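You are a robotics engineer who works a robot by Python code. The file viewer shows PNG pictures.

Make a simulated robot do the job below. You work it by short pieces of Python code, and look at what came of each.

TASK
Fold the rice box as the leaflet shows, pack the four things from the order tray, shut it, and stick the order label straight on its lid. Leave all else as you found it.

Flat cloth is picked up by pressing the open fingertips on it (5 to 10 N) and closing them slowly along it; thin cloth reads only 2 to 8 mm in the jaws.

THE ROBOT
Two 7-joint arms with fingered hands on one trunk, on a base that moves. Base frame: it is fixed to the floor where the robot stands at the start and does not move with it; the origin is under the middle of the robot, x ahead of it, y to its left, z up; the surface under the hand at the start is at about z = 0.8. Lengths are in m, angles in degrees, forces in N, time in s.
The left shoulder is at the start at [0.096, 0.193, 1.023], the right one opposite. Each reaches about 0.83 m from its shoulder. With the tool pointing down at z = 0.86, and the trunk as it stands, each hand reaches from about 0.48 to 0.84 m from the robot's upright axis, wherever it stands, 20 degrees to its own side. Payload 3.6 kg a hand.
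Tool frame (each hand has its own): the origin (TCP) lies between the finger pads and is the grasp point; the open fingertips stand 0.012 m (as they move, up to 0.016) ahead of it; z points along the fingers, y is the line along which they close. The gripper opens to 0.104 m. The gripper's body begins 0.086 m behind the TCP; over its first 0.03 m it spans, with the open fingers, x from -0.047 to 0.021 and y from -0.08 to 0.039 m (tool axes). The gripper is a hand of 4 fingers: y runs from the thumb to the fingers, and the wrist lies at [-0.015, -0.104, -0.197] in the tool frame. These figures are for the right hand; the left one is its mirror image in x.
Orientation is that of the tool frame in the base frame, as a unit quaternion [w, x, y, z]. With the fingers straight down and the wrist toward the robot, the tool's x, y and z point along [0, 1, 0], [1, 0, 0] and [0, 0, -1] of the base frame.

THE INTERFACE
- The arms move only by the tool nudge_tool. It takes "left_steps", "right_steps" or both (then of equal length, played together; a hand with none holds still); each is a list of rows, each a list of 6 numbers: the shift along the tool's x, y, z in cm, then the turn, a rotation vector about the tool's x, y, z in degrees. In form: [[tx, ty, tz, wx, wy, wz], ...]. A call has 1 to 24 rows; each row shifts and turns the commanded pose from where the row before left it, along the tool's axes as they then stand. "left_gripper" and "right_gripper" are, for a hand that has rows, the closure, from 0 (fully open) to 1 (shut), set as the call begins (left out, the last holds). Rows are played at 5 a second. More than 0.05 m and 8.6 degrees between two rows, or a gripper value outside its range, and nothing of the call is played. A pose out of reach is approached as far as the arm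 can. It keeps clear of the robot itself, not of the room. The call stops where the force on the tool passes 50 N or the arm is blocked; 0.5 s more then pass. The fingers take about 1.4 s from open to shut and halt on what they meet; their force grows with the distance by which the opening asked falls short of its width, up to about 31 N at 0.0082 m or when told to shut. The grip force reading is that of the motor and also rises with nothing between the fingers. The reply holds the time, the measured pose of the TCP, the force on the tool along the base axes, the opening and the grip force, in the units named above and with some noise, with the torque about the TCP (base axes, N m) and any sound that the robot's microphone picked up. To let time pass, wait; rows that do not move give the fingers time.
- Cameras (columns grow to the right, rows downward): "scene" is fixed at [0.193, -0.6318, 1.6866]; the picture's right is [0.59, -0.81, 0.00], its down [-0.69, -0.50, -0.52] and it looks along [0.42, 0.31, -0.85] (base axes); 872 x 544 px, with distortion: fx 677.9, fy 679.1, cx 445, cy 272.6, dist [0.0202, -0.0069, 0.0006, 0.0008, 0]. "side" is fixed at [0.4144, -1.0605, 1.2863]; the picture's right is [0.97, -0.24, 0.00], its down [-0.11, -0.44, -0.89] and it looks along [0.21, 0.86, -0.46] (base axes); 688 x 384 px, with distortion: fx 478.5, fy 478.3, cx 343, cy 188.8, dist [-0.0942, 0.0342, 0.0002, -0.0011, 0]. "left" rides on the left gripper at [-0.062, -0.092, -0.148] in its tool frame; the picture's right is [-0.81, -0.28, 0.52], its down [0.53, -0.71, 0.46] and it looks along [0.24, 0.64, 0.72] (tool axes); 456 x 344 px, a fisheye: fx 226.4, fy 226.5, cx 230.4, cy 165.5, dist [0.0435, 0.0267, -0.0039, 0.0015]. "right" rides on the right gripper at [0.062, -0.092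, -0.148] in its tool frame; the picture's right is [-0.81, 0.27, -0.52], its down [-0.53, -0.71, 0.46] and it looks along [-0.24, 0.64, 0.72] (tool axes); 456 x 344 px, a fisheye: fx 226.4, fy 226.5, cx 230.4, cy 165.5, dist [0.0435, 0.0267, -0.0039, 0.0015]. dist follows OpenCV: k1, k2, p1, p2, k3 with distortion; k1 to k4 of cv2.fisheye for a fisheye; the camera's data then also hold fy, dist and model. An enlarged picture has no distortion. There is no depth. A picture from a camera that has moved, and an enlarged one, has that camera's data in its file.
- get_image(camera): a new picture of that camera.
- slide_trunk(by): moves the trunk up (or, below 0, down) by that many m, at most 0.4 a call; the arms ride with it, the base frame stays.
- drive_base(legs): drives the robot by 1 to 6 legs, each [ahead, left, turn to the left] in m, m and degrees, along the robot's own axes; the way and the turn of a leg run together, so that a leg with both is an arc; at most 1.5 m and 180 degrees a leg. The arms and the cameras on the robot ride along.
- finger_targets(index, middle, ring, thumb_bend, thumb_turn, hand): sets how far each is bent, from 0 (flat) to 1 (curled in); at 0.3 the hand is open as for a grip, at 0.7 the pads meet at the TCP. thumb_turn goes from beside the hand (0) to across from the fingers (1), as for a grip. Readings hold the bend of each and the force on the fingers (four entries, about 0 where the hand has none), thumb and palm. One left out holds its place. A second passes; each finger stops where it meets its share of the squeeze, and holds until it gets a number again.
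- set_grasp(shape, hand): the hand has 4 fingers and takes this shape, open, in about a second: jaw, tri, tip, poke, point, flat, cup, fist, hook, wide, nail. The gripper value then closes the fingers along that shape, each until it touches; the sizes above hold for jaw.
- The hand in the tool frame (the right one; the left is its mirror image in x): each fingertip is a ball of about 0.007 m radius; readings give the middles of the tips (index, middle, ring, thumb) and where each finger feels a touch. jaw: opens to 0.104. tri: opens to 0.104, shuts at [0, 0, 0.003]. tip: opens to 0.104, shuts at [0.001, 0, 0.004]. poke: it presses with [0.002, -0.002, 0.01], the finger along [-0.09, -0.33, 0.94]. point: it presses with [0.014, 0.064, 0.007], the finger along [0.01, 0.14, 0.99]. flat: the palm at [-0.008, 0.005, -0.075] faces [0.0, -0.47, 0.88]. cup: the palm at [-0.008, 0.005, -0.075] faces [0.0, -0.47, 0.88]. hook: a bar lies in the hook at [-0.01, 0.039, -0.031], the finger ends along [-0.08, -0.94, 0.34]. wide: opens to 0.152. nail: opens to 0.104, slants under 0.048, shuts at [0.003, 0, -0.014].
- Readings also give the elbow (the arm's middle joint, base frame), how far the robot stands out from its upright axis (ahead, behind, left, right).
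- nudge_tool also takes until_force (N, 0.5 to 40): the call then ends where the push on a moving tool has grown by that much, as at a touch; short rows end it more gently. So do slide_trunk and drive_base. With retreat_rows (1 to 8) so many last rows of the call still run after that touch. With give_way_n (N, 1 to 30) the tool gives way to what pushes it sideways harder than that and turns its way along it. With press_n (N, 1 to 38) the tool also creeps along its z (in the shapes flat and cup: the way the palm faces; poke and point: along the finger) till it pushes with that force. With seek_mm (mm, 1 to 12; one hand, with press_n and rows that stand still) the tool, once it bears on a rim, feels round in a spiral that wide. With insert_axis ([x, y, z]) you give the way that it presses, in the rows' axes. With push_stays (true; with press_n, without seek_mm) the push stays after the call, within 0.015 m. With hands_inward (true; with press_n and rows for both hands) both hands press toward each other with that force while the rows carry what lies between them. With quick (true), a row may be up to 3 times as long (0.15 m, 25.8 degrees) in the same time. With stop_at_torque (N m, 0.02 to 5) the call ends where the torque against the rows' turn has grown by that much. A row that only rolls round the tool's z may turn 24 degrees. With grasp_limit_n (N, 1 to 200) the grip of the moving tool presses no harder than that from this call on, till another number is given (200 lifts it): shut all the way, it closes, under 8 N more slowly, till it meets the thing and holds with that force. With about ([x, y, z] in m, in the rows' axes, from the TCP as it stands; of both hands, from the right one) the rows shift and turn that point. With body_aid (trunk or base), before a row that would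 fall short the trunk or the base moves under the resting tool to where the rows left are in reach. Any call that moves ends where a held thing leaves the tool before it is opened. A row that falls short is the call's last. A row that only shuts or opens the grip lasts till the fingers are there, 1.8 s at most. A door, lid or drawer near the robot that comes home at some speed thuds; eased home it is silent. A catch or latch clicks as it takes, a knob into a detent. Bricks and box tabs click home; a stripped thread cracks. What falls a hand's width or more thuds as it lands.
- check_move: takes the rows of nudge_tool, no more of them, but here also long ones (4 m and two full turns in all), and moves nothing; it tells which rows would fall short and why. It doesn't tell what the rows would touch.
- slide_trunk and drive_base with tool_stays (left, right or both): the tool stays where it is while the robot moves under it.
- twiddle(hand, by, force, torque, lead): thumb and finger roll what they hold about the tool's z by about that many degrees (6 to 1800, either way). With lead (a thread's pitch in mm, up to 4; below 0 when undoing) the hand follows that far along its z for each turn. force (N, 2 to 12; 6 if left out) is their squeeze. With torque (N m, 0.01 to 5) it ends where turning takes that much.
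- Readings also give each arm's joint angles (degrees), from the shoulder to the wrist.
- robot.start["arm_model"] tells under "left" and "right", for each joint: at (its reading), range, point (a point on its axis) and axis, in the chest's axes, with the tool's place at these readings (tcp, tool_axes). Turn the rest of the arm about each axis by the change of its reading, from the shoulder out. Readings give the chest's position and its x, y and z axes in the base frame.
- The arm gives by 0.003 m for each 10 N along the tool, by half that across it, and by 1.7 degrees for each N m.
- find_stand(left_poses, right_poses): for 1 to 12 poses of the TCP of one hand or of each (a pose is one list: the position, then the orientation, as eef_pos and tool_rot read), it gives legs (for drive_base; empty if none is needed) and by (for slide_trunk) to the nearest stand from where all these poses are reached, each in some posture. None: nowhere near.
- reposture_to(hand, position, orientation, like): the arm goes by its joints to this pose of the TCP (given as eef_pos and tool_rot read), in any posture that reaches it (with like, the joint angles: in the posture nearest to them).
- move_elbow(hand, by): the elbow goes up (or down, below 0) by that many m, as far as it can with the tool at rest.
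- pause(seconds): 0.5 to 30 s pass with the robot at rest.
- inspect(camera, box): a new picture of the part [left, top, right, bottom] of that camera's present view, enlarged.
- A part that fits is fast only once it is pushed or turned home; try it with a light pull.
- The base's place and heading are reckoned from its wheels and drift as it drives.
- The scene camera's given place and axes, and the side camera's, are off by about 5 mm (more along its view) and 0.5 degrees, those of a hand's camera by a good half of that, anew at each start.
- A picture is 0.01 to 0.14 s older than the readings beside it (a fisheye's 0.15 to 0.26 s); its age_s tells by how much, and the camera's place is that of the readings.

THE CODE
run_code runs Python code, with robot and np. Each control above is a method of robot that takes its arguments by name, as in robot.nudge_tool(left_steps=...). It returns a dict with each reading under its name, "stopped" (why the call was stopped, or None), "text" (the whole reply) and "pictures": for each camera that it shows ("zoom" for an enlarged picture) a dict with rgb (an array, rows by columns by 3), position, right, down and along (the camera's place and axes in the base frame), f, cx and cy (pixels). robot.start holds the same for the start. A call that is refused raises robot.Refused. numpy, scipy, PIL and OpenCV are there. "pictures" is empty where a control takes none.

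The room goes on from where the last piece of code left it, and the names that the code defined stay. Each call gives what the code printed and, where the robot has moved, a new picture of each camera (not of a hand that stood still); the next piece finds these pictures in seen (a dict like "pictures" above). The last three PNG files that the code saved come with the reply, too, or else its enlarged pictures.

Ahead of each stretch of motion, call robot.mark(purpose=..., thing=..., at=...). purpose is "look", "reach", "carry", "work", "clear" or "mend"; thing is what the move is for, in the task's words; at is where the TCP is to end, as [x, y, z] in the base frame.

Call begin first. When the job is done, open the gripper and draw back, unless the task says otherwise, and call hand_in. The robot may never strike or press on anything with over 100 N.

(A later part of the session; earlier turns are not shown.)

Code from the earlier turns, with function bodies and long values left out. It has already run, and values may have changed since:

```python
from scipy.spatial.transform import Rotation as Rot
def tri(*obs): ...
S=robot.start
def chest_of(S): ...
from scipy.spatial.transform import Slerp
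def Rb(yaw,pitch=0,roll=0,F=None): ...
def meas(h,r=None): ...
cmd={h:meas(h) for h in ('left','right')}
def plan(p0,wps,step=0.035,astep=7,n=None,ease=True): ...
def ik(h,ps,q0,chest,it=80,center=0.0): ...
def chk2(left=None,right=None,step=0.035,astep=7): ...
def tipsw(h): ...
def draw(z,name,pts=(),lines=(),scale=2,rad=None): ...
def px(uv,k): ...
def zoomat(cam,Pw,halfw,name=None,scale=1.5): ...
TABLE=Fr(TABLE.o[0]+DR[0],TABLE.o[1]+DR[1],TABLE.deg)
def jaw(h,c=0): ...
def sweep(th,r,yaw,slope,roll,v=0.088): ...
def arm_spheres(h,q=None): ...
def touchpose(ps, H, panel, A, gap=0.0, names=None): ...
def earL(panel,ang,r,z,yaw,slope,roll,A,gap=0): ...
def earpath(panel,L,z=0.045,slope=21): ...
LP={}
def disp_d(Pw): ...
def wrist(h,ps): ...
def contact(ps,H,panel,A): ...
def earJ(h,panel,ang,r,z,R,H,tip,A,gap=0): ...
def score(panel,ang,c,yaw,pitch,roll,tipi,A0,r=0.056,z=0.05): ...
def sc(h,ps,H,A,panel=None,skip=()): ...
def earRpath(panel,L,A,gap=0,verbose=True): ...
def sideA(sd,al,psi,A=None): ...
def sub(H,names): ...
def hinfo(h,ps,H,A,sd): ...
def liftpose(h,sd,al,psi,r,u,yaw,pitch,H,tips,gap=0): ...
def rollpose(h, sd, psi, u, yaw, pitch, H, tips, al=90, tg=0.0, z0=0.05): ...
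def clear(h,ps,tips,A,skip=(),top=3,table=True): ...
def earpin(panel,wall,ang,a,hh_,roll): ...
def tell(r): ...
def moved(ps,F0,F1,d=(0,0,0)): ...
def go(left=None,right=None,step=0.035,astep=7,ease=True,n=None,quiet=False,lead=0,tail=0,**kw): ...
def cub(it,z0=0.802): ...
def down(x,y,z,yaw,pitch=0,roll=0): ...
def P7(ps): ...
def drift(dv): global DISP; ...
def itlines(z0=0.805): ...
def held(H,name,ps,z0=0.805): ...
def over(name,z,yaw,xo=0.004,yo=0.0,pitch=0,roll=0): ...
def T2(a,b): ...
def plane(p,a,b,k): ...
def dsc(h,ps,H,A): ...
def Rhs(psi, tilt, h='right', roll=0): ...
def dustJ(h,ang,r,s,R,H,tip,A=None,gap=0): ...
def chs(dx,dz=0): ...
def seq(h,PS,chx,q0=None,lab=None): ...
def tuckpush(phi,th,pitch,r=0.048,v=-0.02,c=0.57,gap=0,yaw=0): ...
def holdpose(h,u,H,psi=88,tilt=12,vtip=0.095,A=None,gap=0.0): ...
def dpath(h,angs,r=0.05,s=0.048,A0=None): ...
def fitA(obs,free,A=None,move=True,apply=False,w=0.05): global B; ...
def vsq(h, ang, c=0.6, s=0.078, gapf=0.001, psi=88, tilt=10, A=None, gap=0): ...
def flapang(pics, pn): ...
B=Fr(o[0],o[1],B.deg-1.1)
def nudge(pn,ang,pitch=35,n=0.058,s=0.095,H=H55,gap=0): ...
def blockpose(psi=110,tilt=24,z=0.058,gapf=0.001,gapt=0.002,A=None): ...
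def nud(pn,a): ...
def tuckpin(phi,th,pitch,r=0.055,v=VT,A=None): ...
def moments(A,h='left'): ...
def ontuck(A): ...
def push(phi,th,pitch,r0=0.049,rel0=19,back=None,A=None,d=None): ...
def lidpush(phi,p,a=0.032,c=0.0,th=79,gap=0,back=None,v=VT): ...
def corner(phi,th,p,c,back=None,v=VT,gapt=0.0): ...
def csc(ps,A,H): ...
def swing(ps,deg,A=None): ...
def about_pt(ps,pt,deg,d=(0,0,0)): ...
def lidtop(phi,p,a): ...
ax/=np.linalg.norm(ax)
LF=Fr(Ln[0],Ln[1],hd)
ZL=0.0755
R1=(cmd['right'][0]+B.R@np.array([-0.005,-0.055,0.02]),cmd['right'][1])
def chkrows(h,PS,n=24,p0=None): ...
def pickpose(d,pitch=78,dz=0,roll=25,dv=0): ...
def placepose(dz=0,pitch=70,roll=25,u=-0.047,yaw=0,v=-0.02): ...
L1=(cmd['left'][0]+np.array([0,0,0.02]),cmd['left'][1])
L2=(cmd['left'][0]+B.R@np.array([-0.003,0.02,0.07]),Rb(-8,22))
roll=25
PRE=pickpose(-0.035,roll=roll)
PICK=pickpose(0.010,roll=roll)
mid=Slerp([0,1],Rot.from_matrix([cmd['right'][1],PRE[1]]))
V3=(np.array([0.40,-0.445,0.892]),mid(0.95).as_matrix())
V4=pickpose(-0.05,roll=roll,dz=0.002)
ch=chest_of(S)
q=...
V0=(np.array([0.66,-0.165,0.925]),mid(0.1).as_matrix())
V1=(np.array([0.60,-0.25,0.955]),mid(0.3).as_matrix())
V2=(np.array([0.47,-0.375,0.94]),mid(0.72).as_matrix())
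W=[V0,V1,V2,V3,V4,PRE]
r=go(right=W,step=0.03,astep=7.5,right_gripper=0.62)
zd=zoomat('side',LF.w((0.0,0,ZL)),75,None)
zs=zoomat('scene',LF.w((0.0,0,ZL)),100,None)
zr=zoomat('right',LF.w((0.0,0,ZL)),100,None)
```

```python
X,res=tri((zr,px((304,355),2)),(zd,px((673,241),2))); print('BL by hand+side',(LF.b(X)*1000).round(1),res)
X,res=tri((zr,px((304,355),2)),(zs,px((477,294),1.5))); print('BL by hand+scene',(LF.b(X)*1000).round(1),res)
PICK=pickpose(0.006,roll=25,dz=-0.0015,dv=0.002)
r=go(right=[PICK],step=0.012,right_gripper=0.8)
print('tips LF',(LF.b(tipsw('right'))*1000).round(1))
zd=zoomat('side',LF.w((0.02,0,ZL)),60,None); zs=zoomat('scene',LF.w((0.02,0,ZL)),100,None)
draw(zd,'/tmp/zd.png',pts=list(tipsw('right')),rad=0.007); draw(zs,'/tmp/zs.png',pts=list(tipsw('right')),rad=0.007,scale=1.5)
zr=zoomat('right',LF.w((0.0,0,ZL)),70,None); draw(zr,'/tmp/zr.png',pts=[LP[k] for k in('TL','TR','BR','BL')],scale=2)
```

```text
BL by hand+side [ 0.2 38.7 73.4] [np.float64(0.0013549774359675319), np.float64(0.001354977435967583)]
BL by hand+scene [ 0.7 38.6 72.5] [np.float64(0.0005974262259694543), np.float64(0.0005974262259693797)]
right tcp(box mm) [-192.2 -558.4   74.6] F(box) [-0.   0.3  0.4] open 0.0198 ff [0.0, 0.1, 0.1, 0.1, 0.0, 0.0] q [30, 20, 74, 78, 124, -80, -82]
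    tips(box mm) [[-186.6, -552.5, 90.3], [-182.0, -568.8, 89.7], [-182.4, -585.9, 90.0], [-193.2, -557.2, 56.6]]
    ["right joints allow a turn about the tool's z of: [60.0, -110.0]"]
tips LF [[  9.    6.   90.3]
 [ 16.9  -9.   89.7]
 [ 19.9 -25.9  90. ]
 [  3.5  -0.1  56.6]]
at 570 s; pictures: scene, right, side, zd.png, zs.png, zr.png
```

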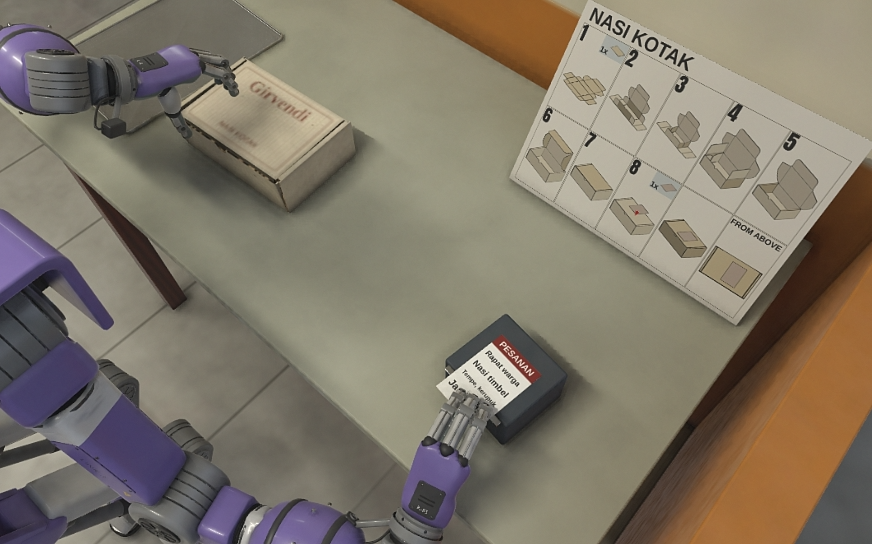

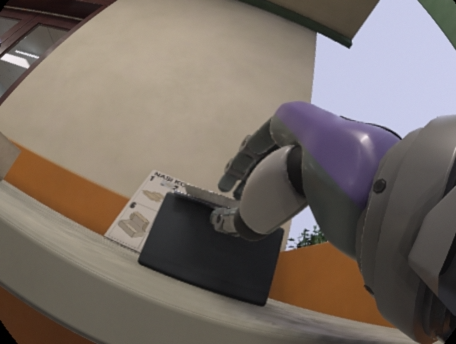

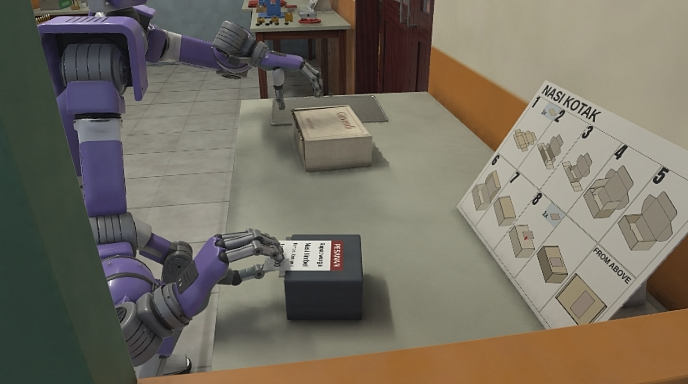

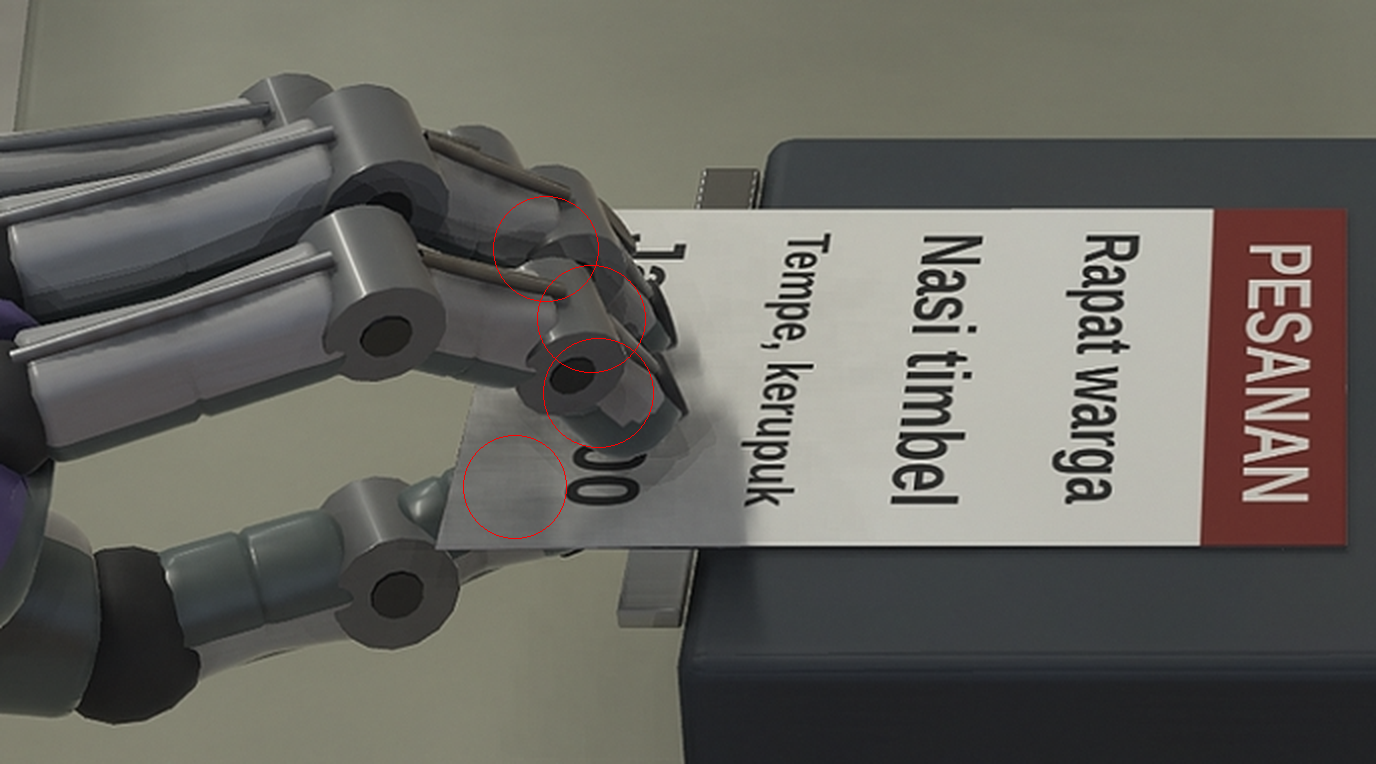

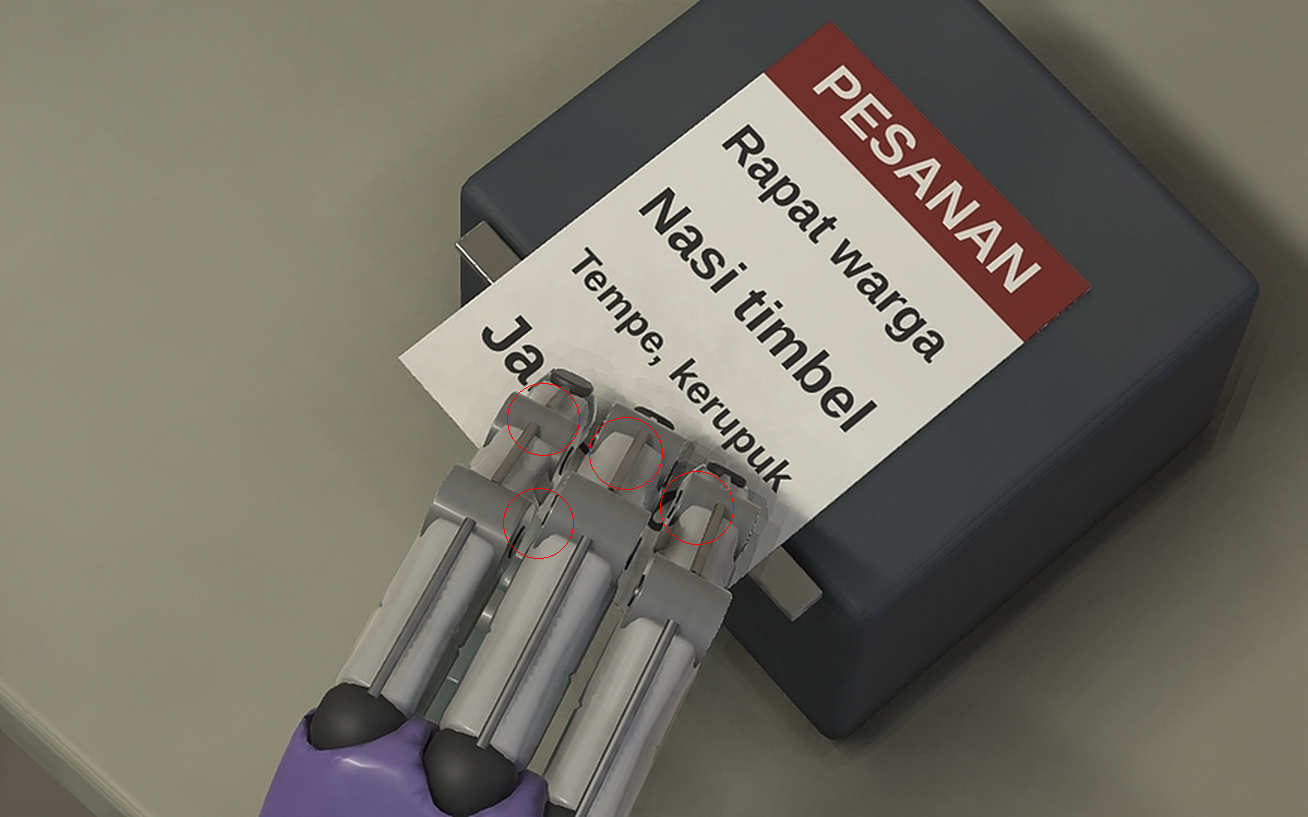

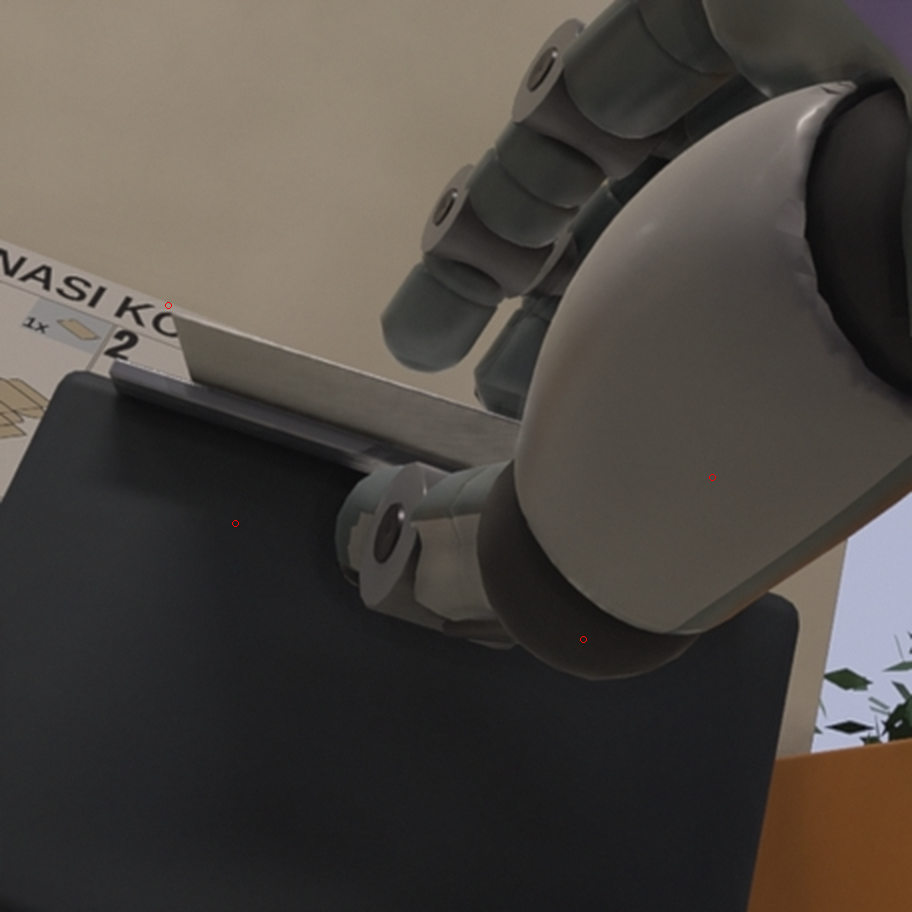

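```python
PICK=pickpose(0.0085,roll=25,dz=-0.0015,dv=0.002)
r=go(right=[PICK],n=2,tail=4,ease=False,right_gripper=1.0,grasp_limit_n=10)
tell(r); print(S['right_grip_force'] if 'right_grip_force' in S else [k for k in S if 'grip' in k], S['right_torque'], S.get('right_mean force'))
print('tips LF',(LF.b(tipsw('right'))*1000).round(1))
zd=zoomat('side',LF.w((0.04,0,ZL)),60,None); zs=zoomat('scene',LF.w((0.04,0,ZL)),100,None)
pts=[LP[k] for k in('TL','TR','BR','BL')]
draw(zd,'/tmp/zd.png',pts=pts); draw(zs,'/tmp/zs.png',pts=pts,scale=1.5)
zr=zoomat('right',LF.w((0.0,0,ZL)),70,None); draw(zr,'/tmp/zr.png',pts=pts,scale=2)
```

```text
right tcp(box mm) [-190.4 -557.5   74.5] F(box) [ 0.1 -0.2  2.4] open 0.0 ff [4.5, 4.7, 1.3, 0.0, 7.5, 0.0] q [30, 20, 74, 78, 124, -80, -82]
    tips(box mm) [[-187.3, -552.5, 79.7], [-183.4, -567.5, 80.0], [-183.6, -584.5, 79.8], [-189.8, -557.0, 69.0]]
    ["right joints allow a turn about the tool's z of: [60.0, -100.0]"]
['right_touch: [[0.005, 0.0012, 0.0037], [-0.0114, 0.0019, 0.0047], [-0.0277, 0.0026, 0.0008], [-0.0003, 0.0002, 0.0013]]']
[] [-0.09, -0.01, -0.01] [0.15, -0.07, 2.25]
tips LF [[  8.3   5.8  79.7]
 [ 15.2  -8.1  80. ]
 [ 18.5 -24.8  79.8]
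 [  6.8   0.8  69. ]]
at 571 s; pictures: scene, right, side, zd.png, zs.png, zr.png
```

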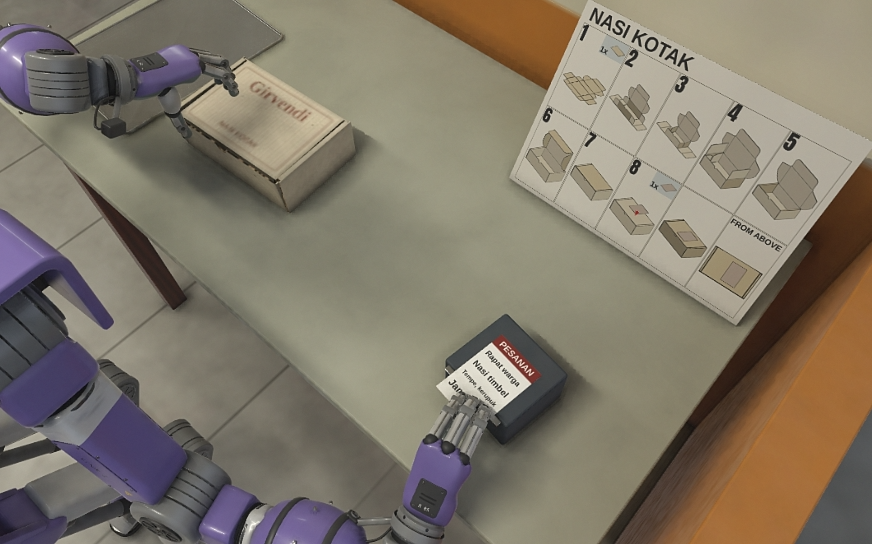

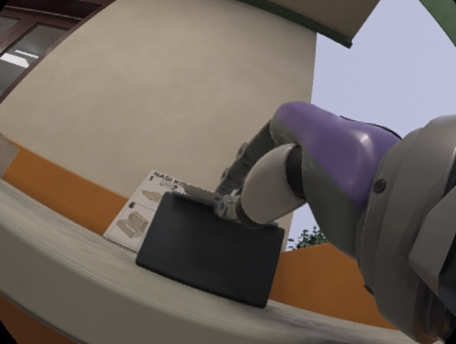

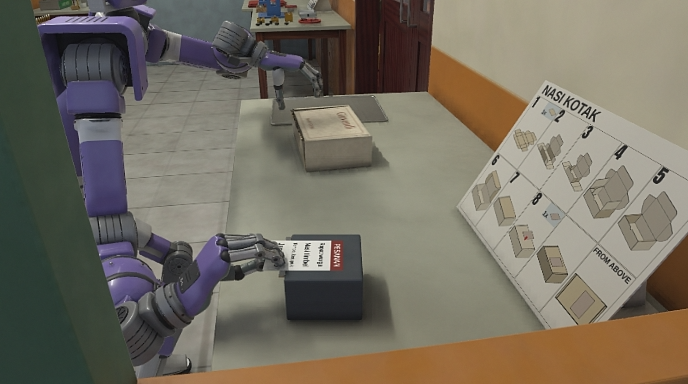

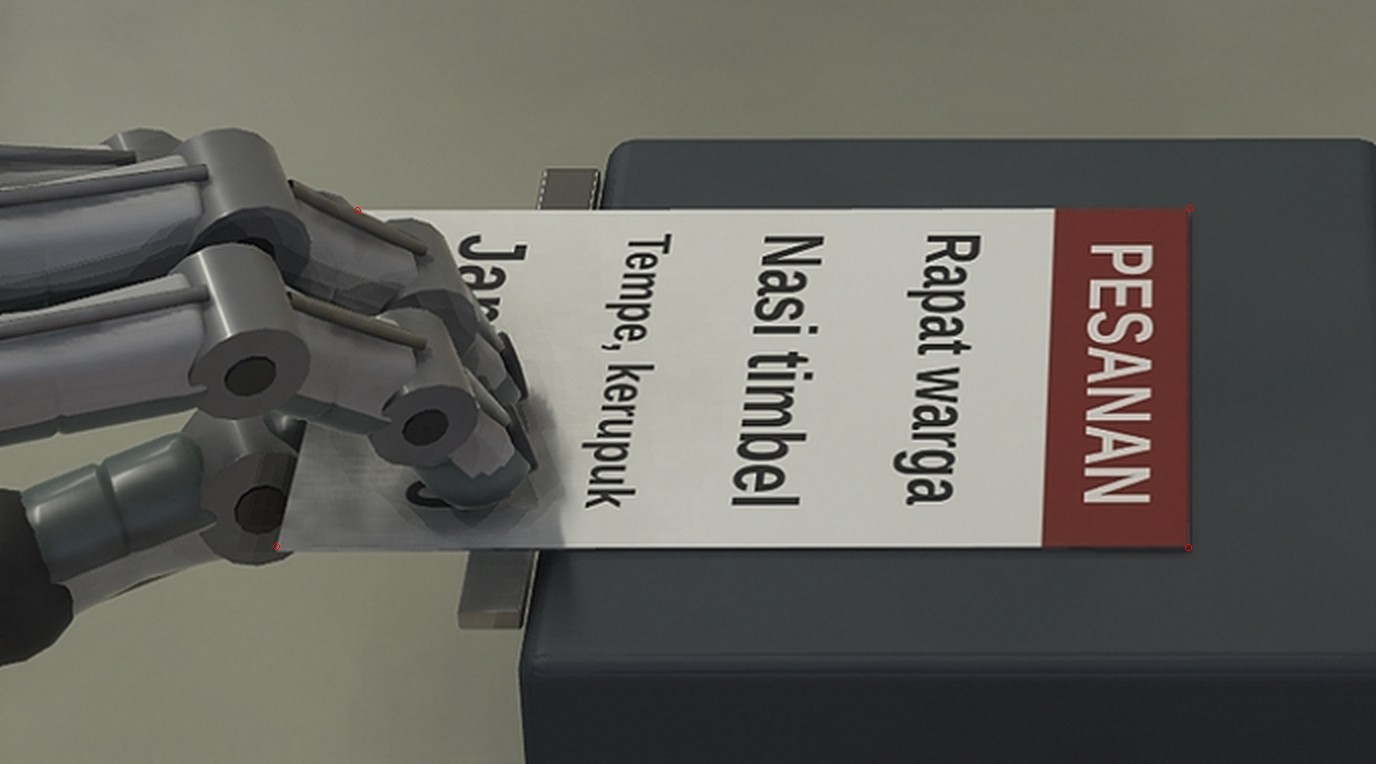

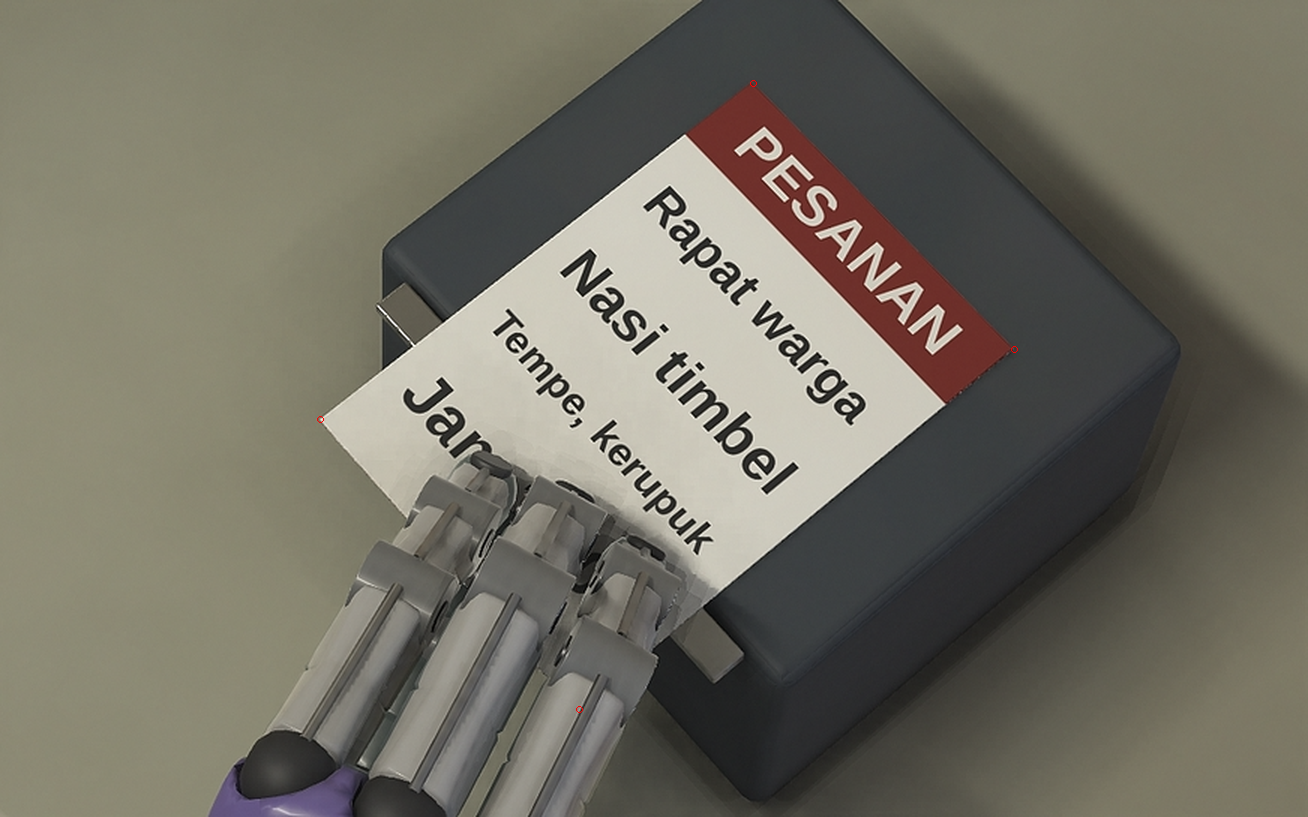

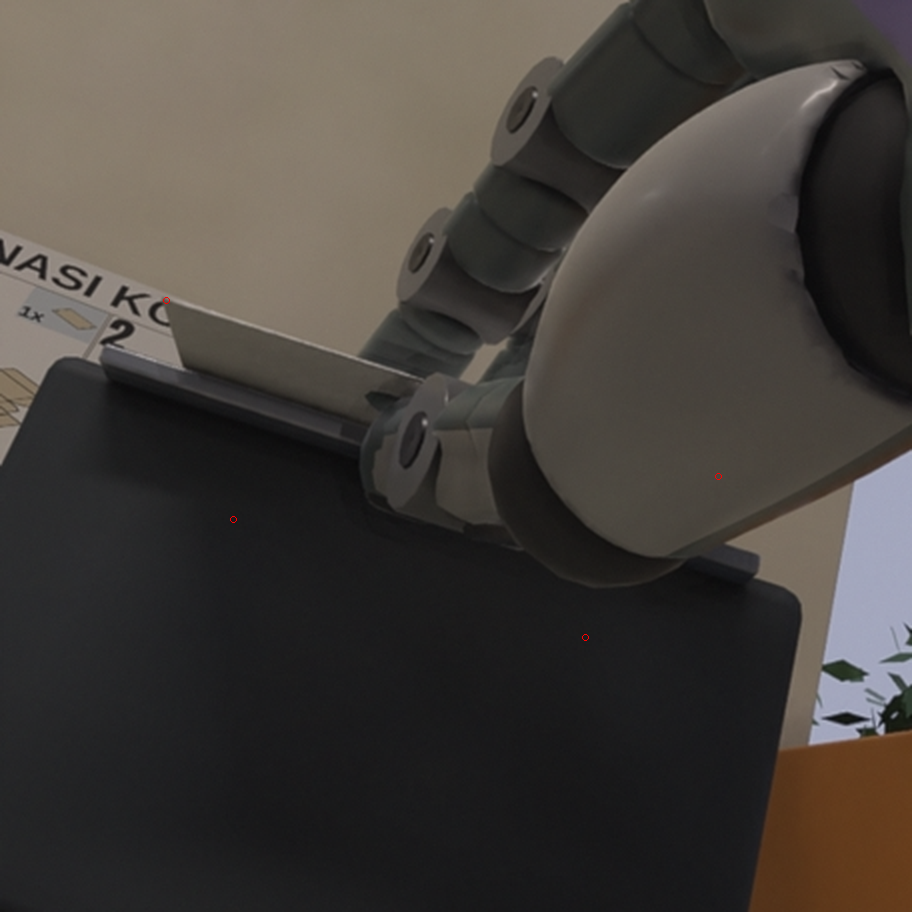

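```python
P1=pickpose(0.0005,roll=25,dz=0.018,dv=0.002)
robot.mark(purpose='work',thing='order label',at=[float(v) for v in P1[0]])
r=go(right=[P1],step=0.004,until_force=7)
tell(r); print(S['right_torque'], S.get('right_mean force'))
print('tips LF',(LF.b(tipsw('right'))*1000).round(1))
zd=zoomat('side',LF.w((0.04,0,ZL)),70,None); zs=zoomat('scene',LF.w((0.04,0,ZL)),110,None)
draw(zd,'/tmp/zd.png',pts=pts); draw(zs,'/tmp/zs.png',pts=pts,scale=1.5)
zr=zoomat('right',LF.w((0.0,0,ZL+0.01)),80,None); draw(zr,'/tmp/zr.png',pts=pts,scale=2)
```

```text
right tcp(box mm) [-198.2 -556.8   94.2] F(box) [ 0.3  0.8 -0.2] open 0.0 ff [4.9, 3.2, 0.1, 0.0, 8.1, 0.0] q [29, 20, 75, 82, 124, -78, -78]
    tips(box mm) [[-194.4, -550.4, 98.1], [-191.1, -566.0, 97.8], [-191.4, -583.2, 99.3], [-197.3, -556.7, 87.9]]
    ["right joints allow a turn about the tool's z of: [60.0, -110.0]"]
['right_touch: [[0.0059, 0.0001, 0.004], [-0.0114, 0.0004, 0.0036], -, [0.0005, 0.0006, 0.0015]]']
[0.0, -0.04, 0.02] [0.15, -0.07, 2.25]
tips LF [[  1.    6.4  98.1]
 [  7.4  -8.2  97.8]
 [ 10.6 -25.1  99.3]
 [ -0.7  -0.3  87.9]]
at 573 s; pictures: scene, right, side, zd.png, zs.png, zr.png
```

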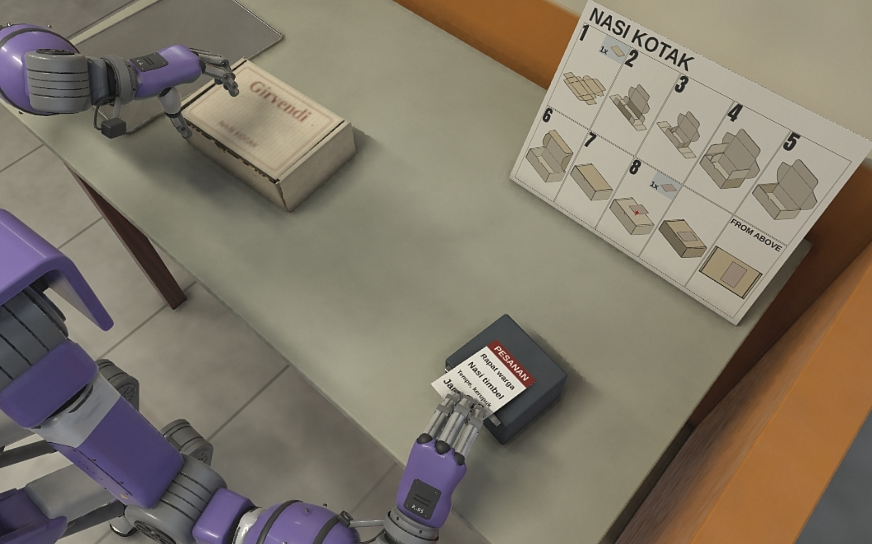

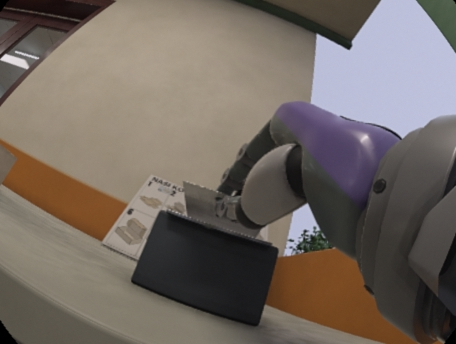

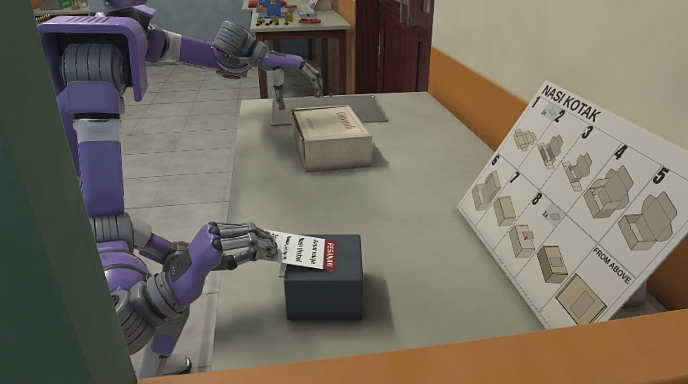

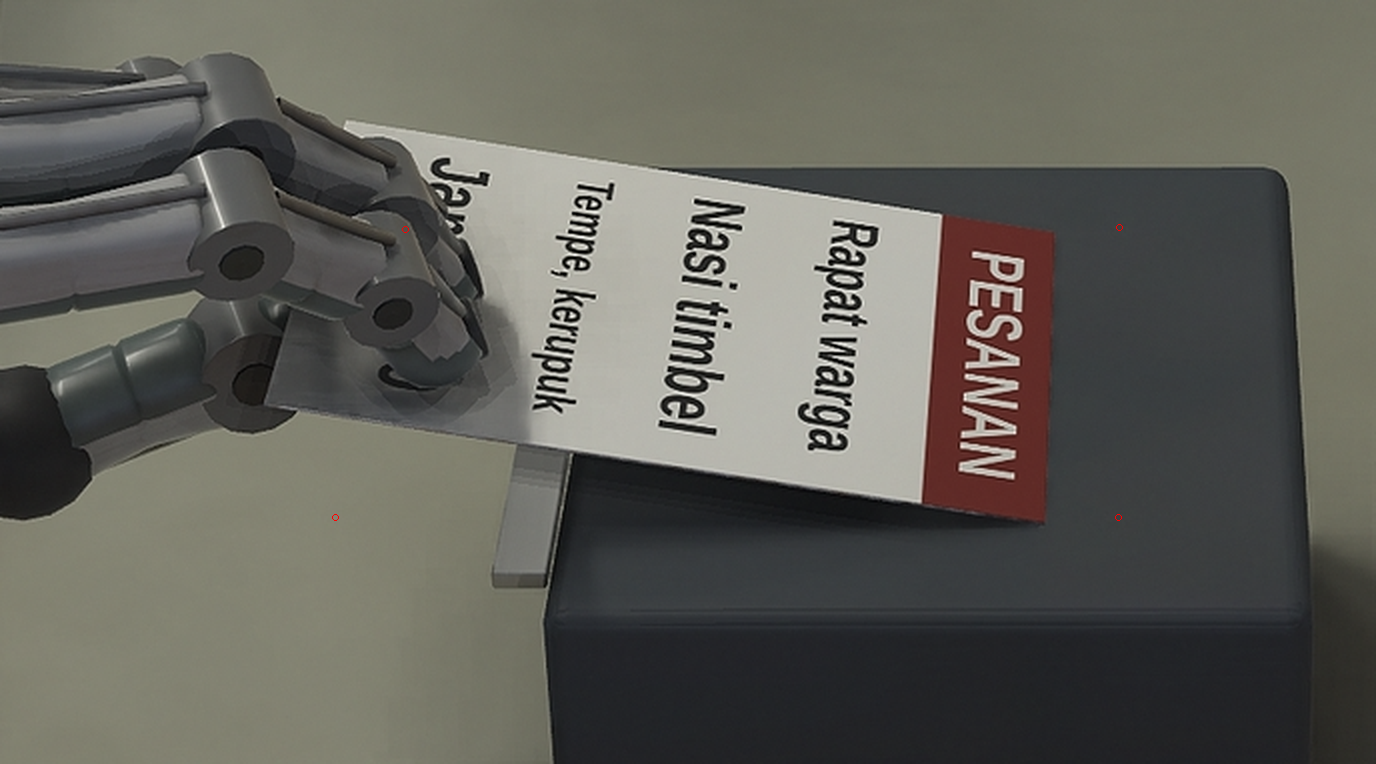

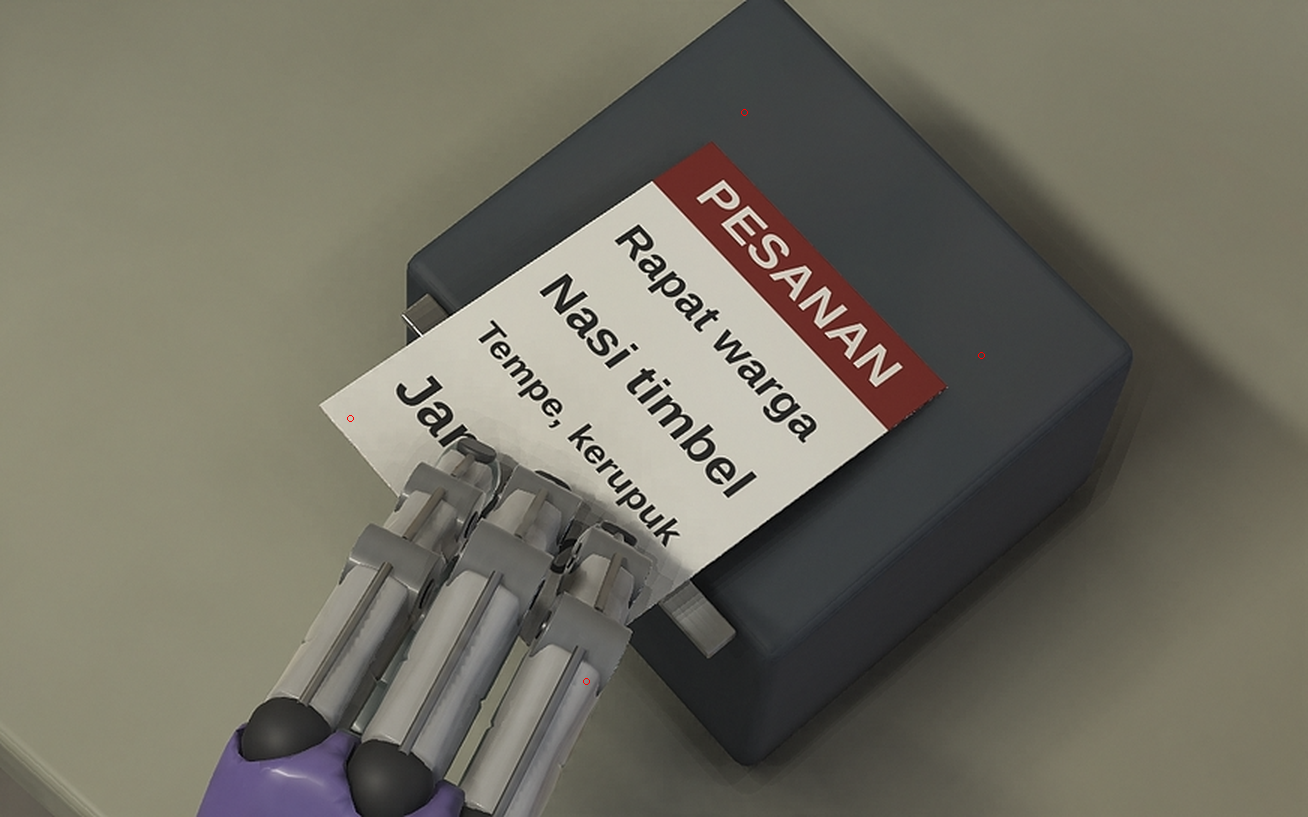

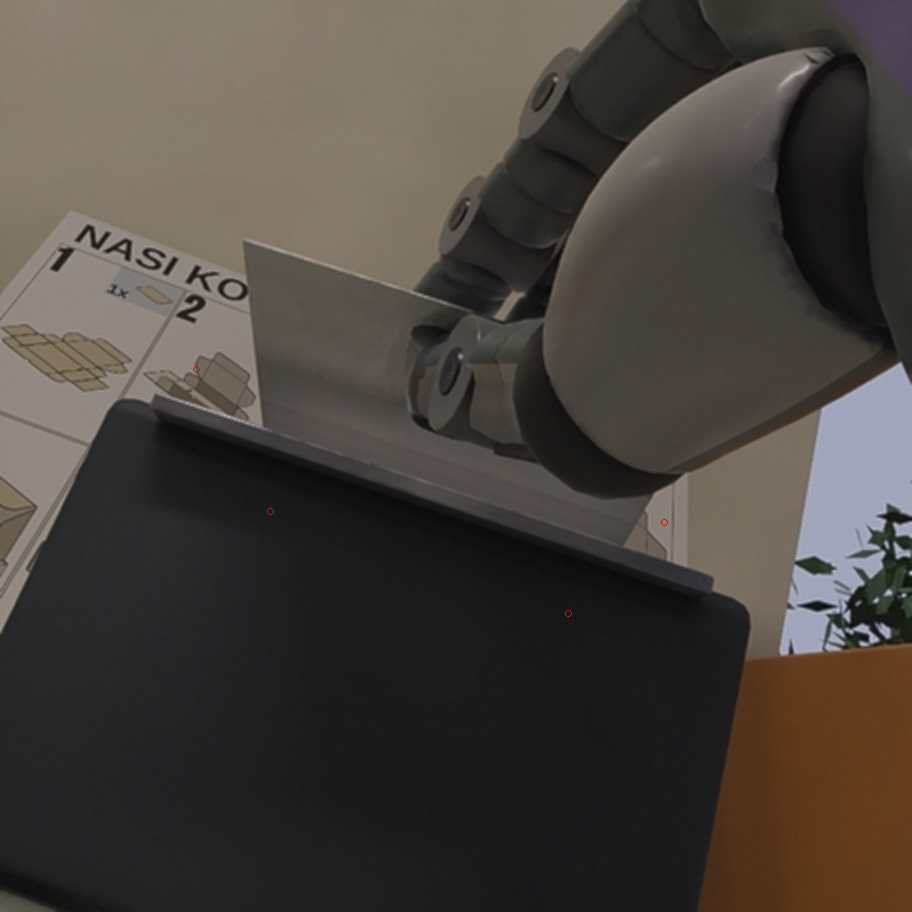

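```python
P2=pickpose(0.003,roll=25,dz=0.05,dv=0.004); P3=pickpose(0.018,roll=25,dz=0.085,dv=0.03)
robot.mark(purpose='carry',thing='order label',at=[float(v) for v in placepose()[0]])
r=go(right=[P2,P3],step=0.014)
tell(r)
c=meas('right')[0]+np.r_[ax[:2]*0.045,-0.015]
zd=zoomat('side',c,70,None); zs=zoomat('scene',c,110,None); zr=zoomat('right',c,90,None)
draw(zd,'/tmp/zd.png'); draw(zs,'/tmp/zs.png',scale=1.5); draw(zr,'/tmp/zr.png',scale=2)
```

```text
right tcp(box mm) [-175.  -532.6  161.3] F(box) [-0.5  0.1 -0.6] open 0.0 ff [5.1, 3.0, 0.0, 0.0, 8.2, 0.0] q [28, 20, 71, 97, 121, -67, -67]
    tips(box mm) [[-171.1, -526.3, 165.3], [-167.7, -542.5, 164.7], [-169.0, -559.6, 165.9], [-174.1, -531.8, 156.5]]
    ["right joints allow a turn about the tool's z of: [50.0, -130.0]"]
['right_touch: [[0.0064, 0.001, 0.0033], [-0.0122, -0.0003, 0.0033], -, [-0.0002, -0.0005, 0.0037]]']
at 575 s; pictures: scene, right, side, zd.png, zs.png, zr.png
```

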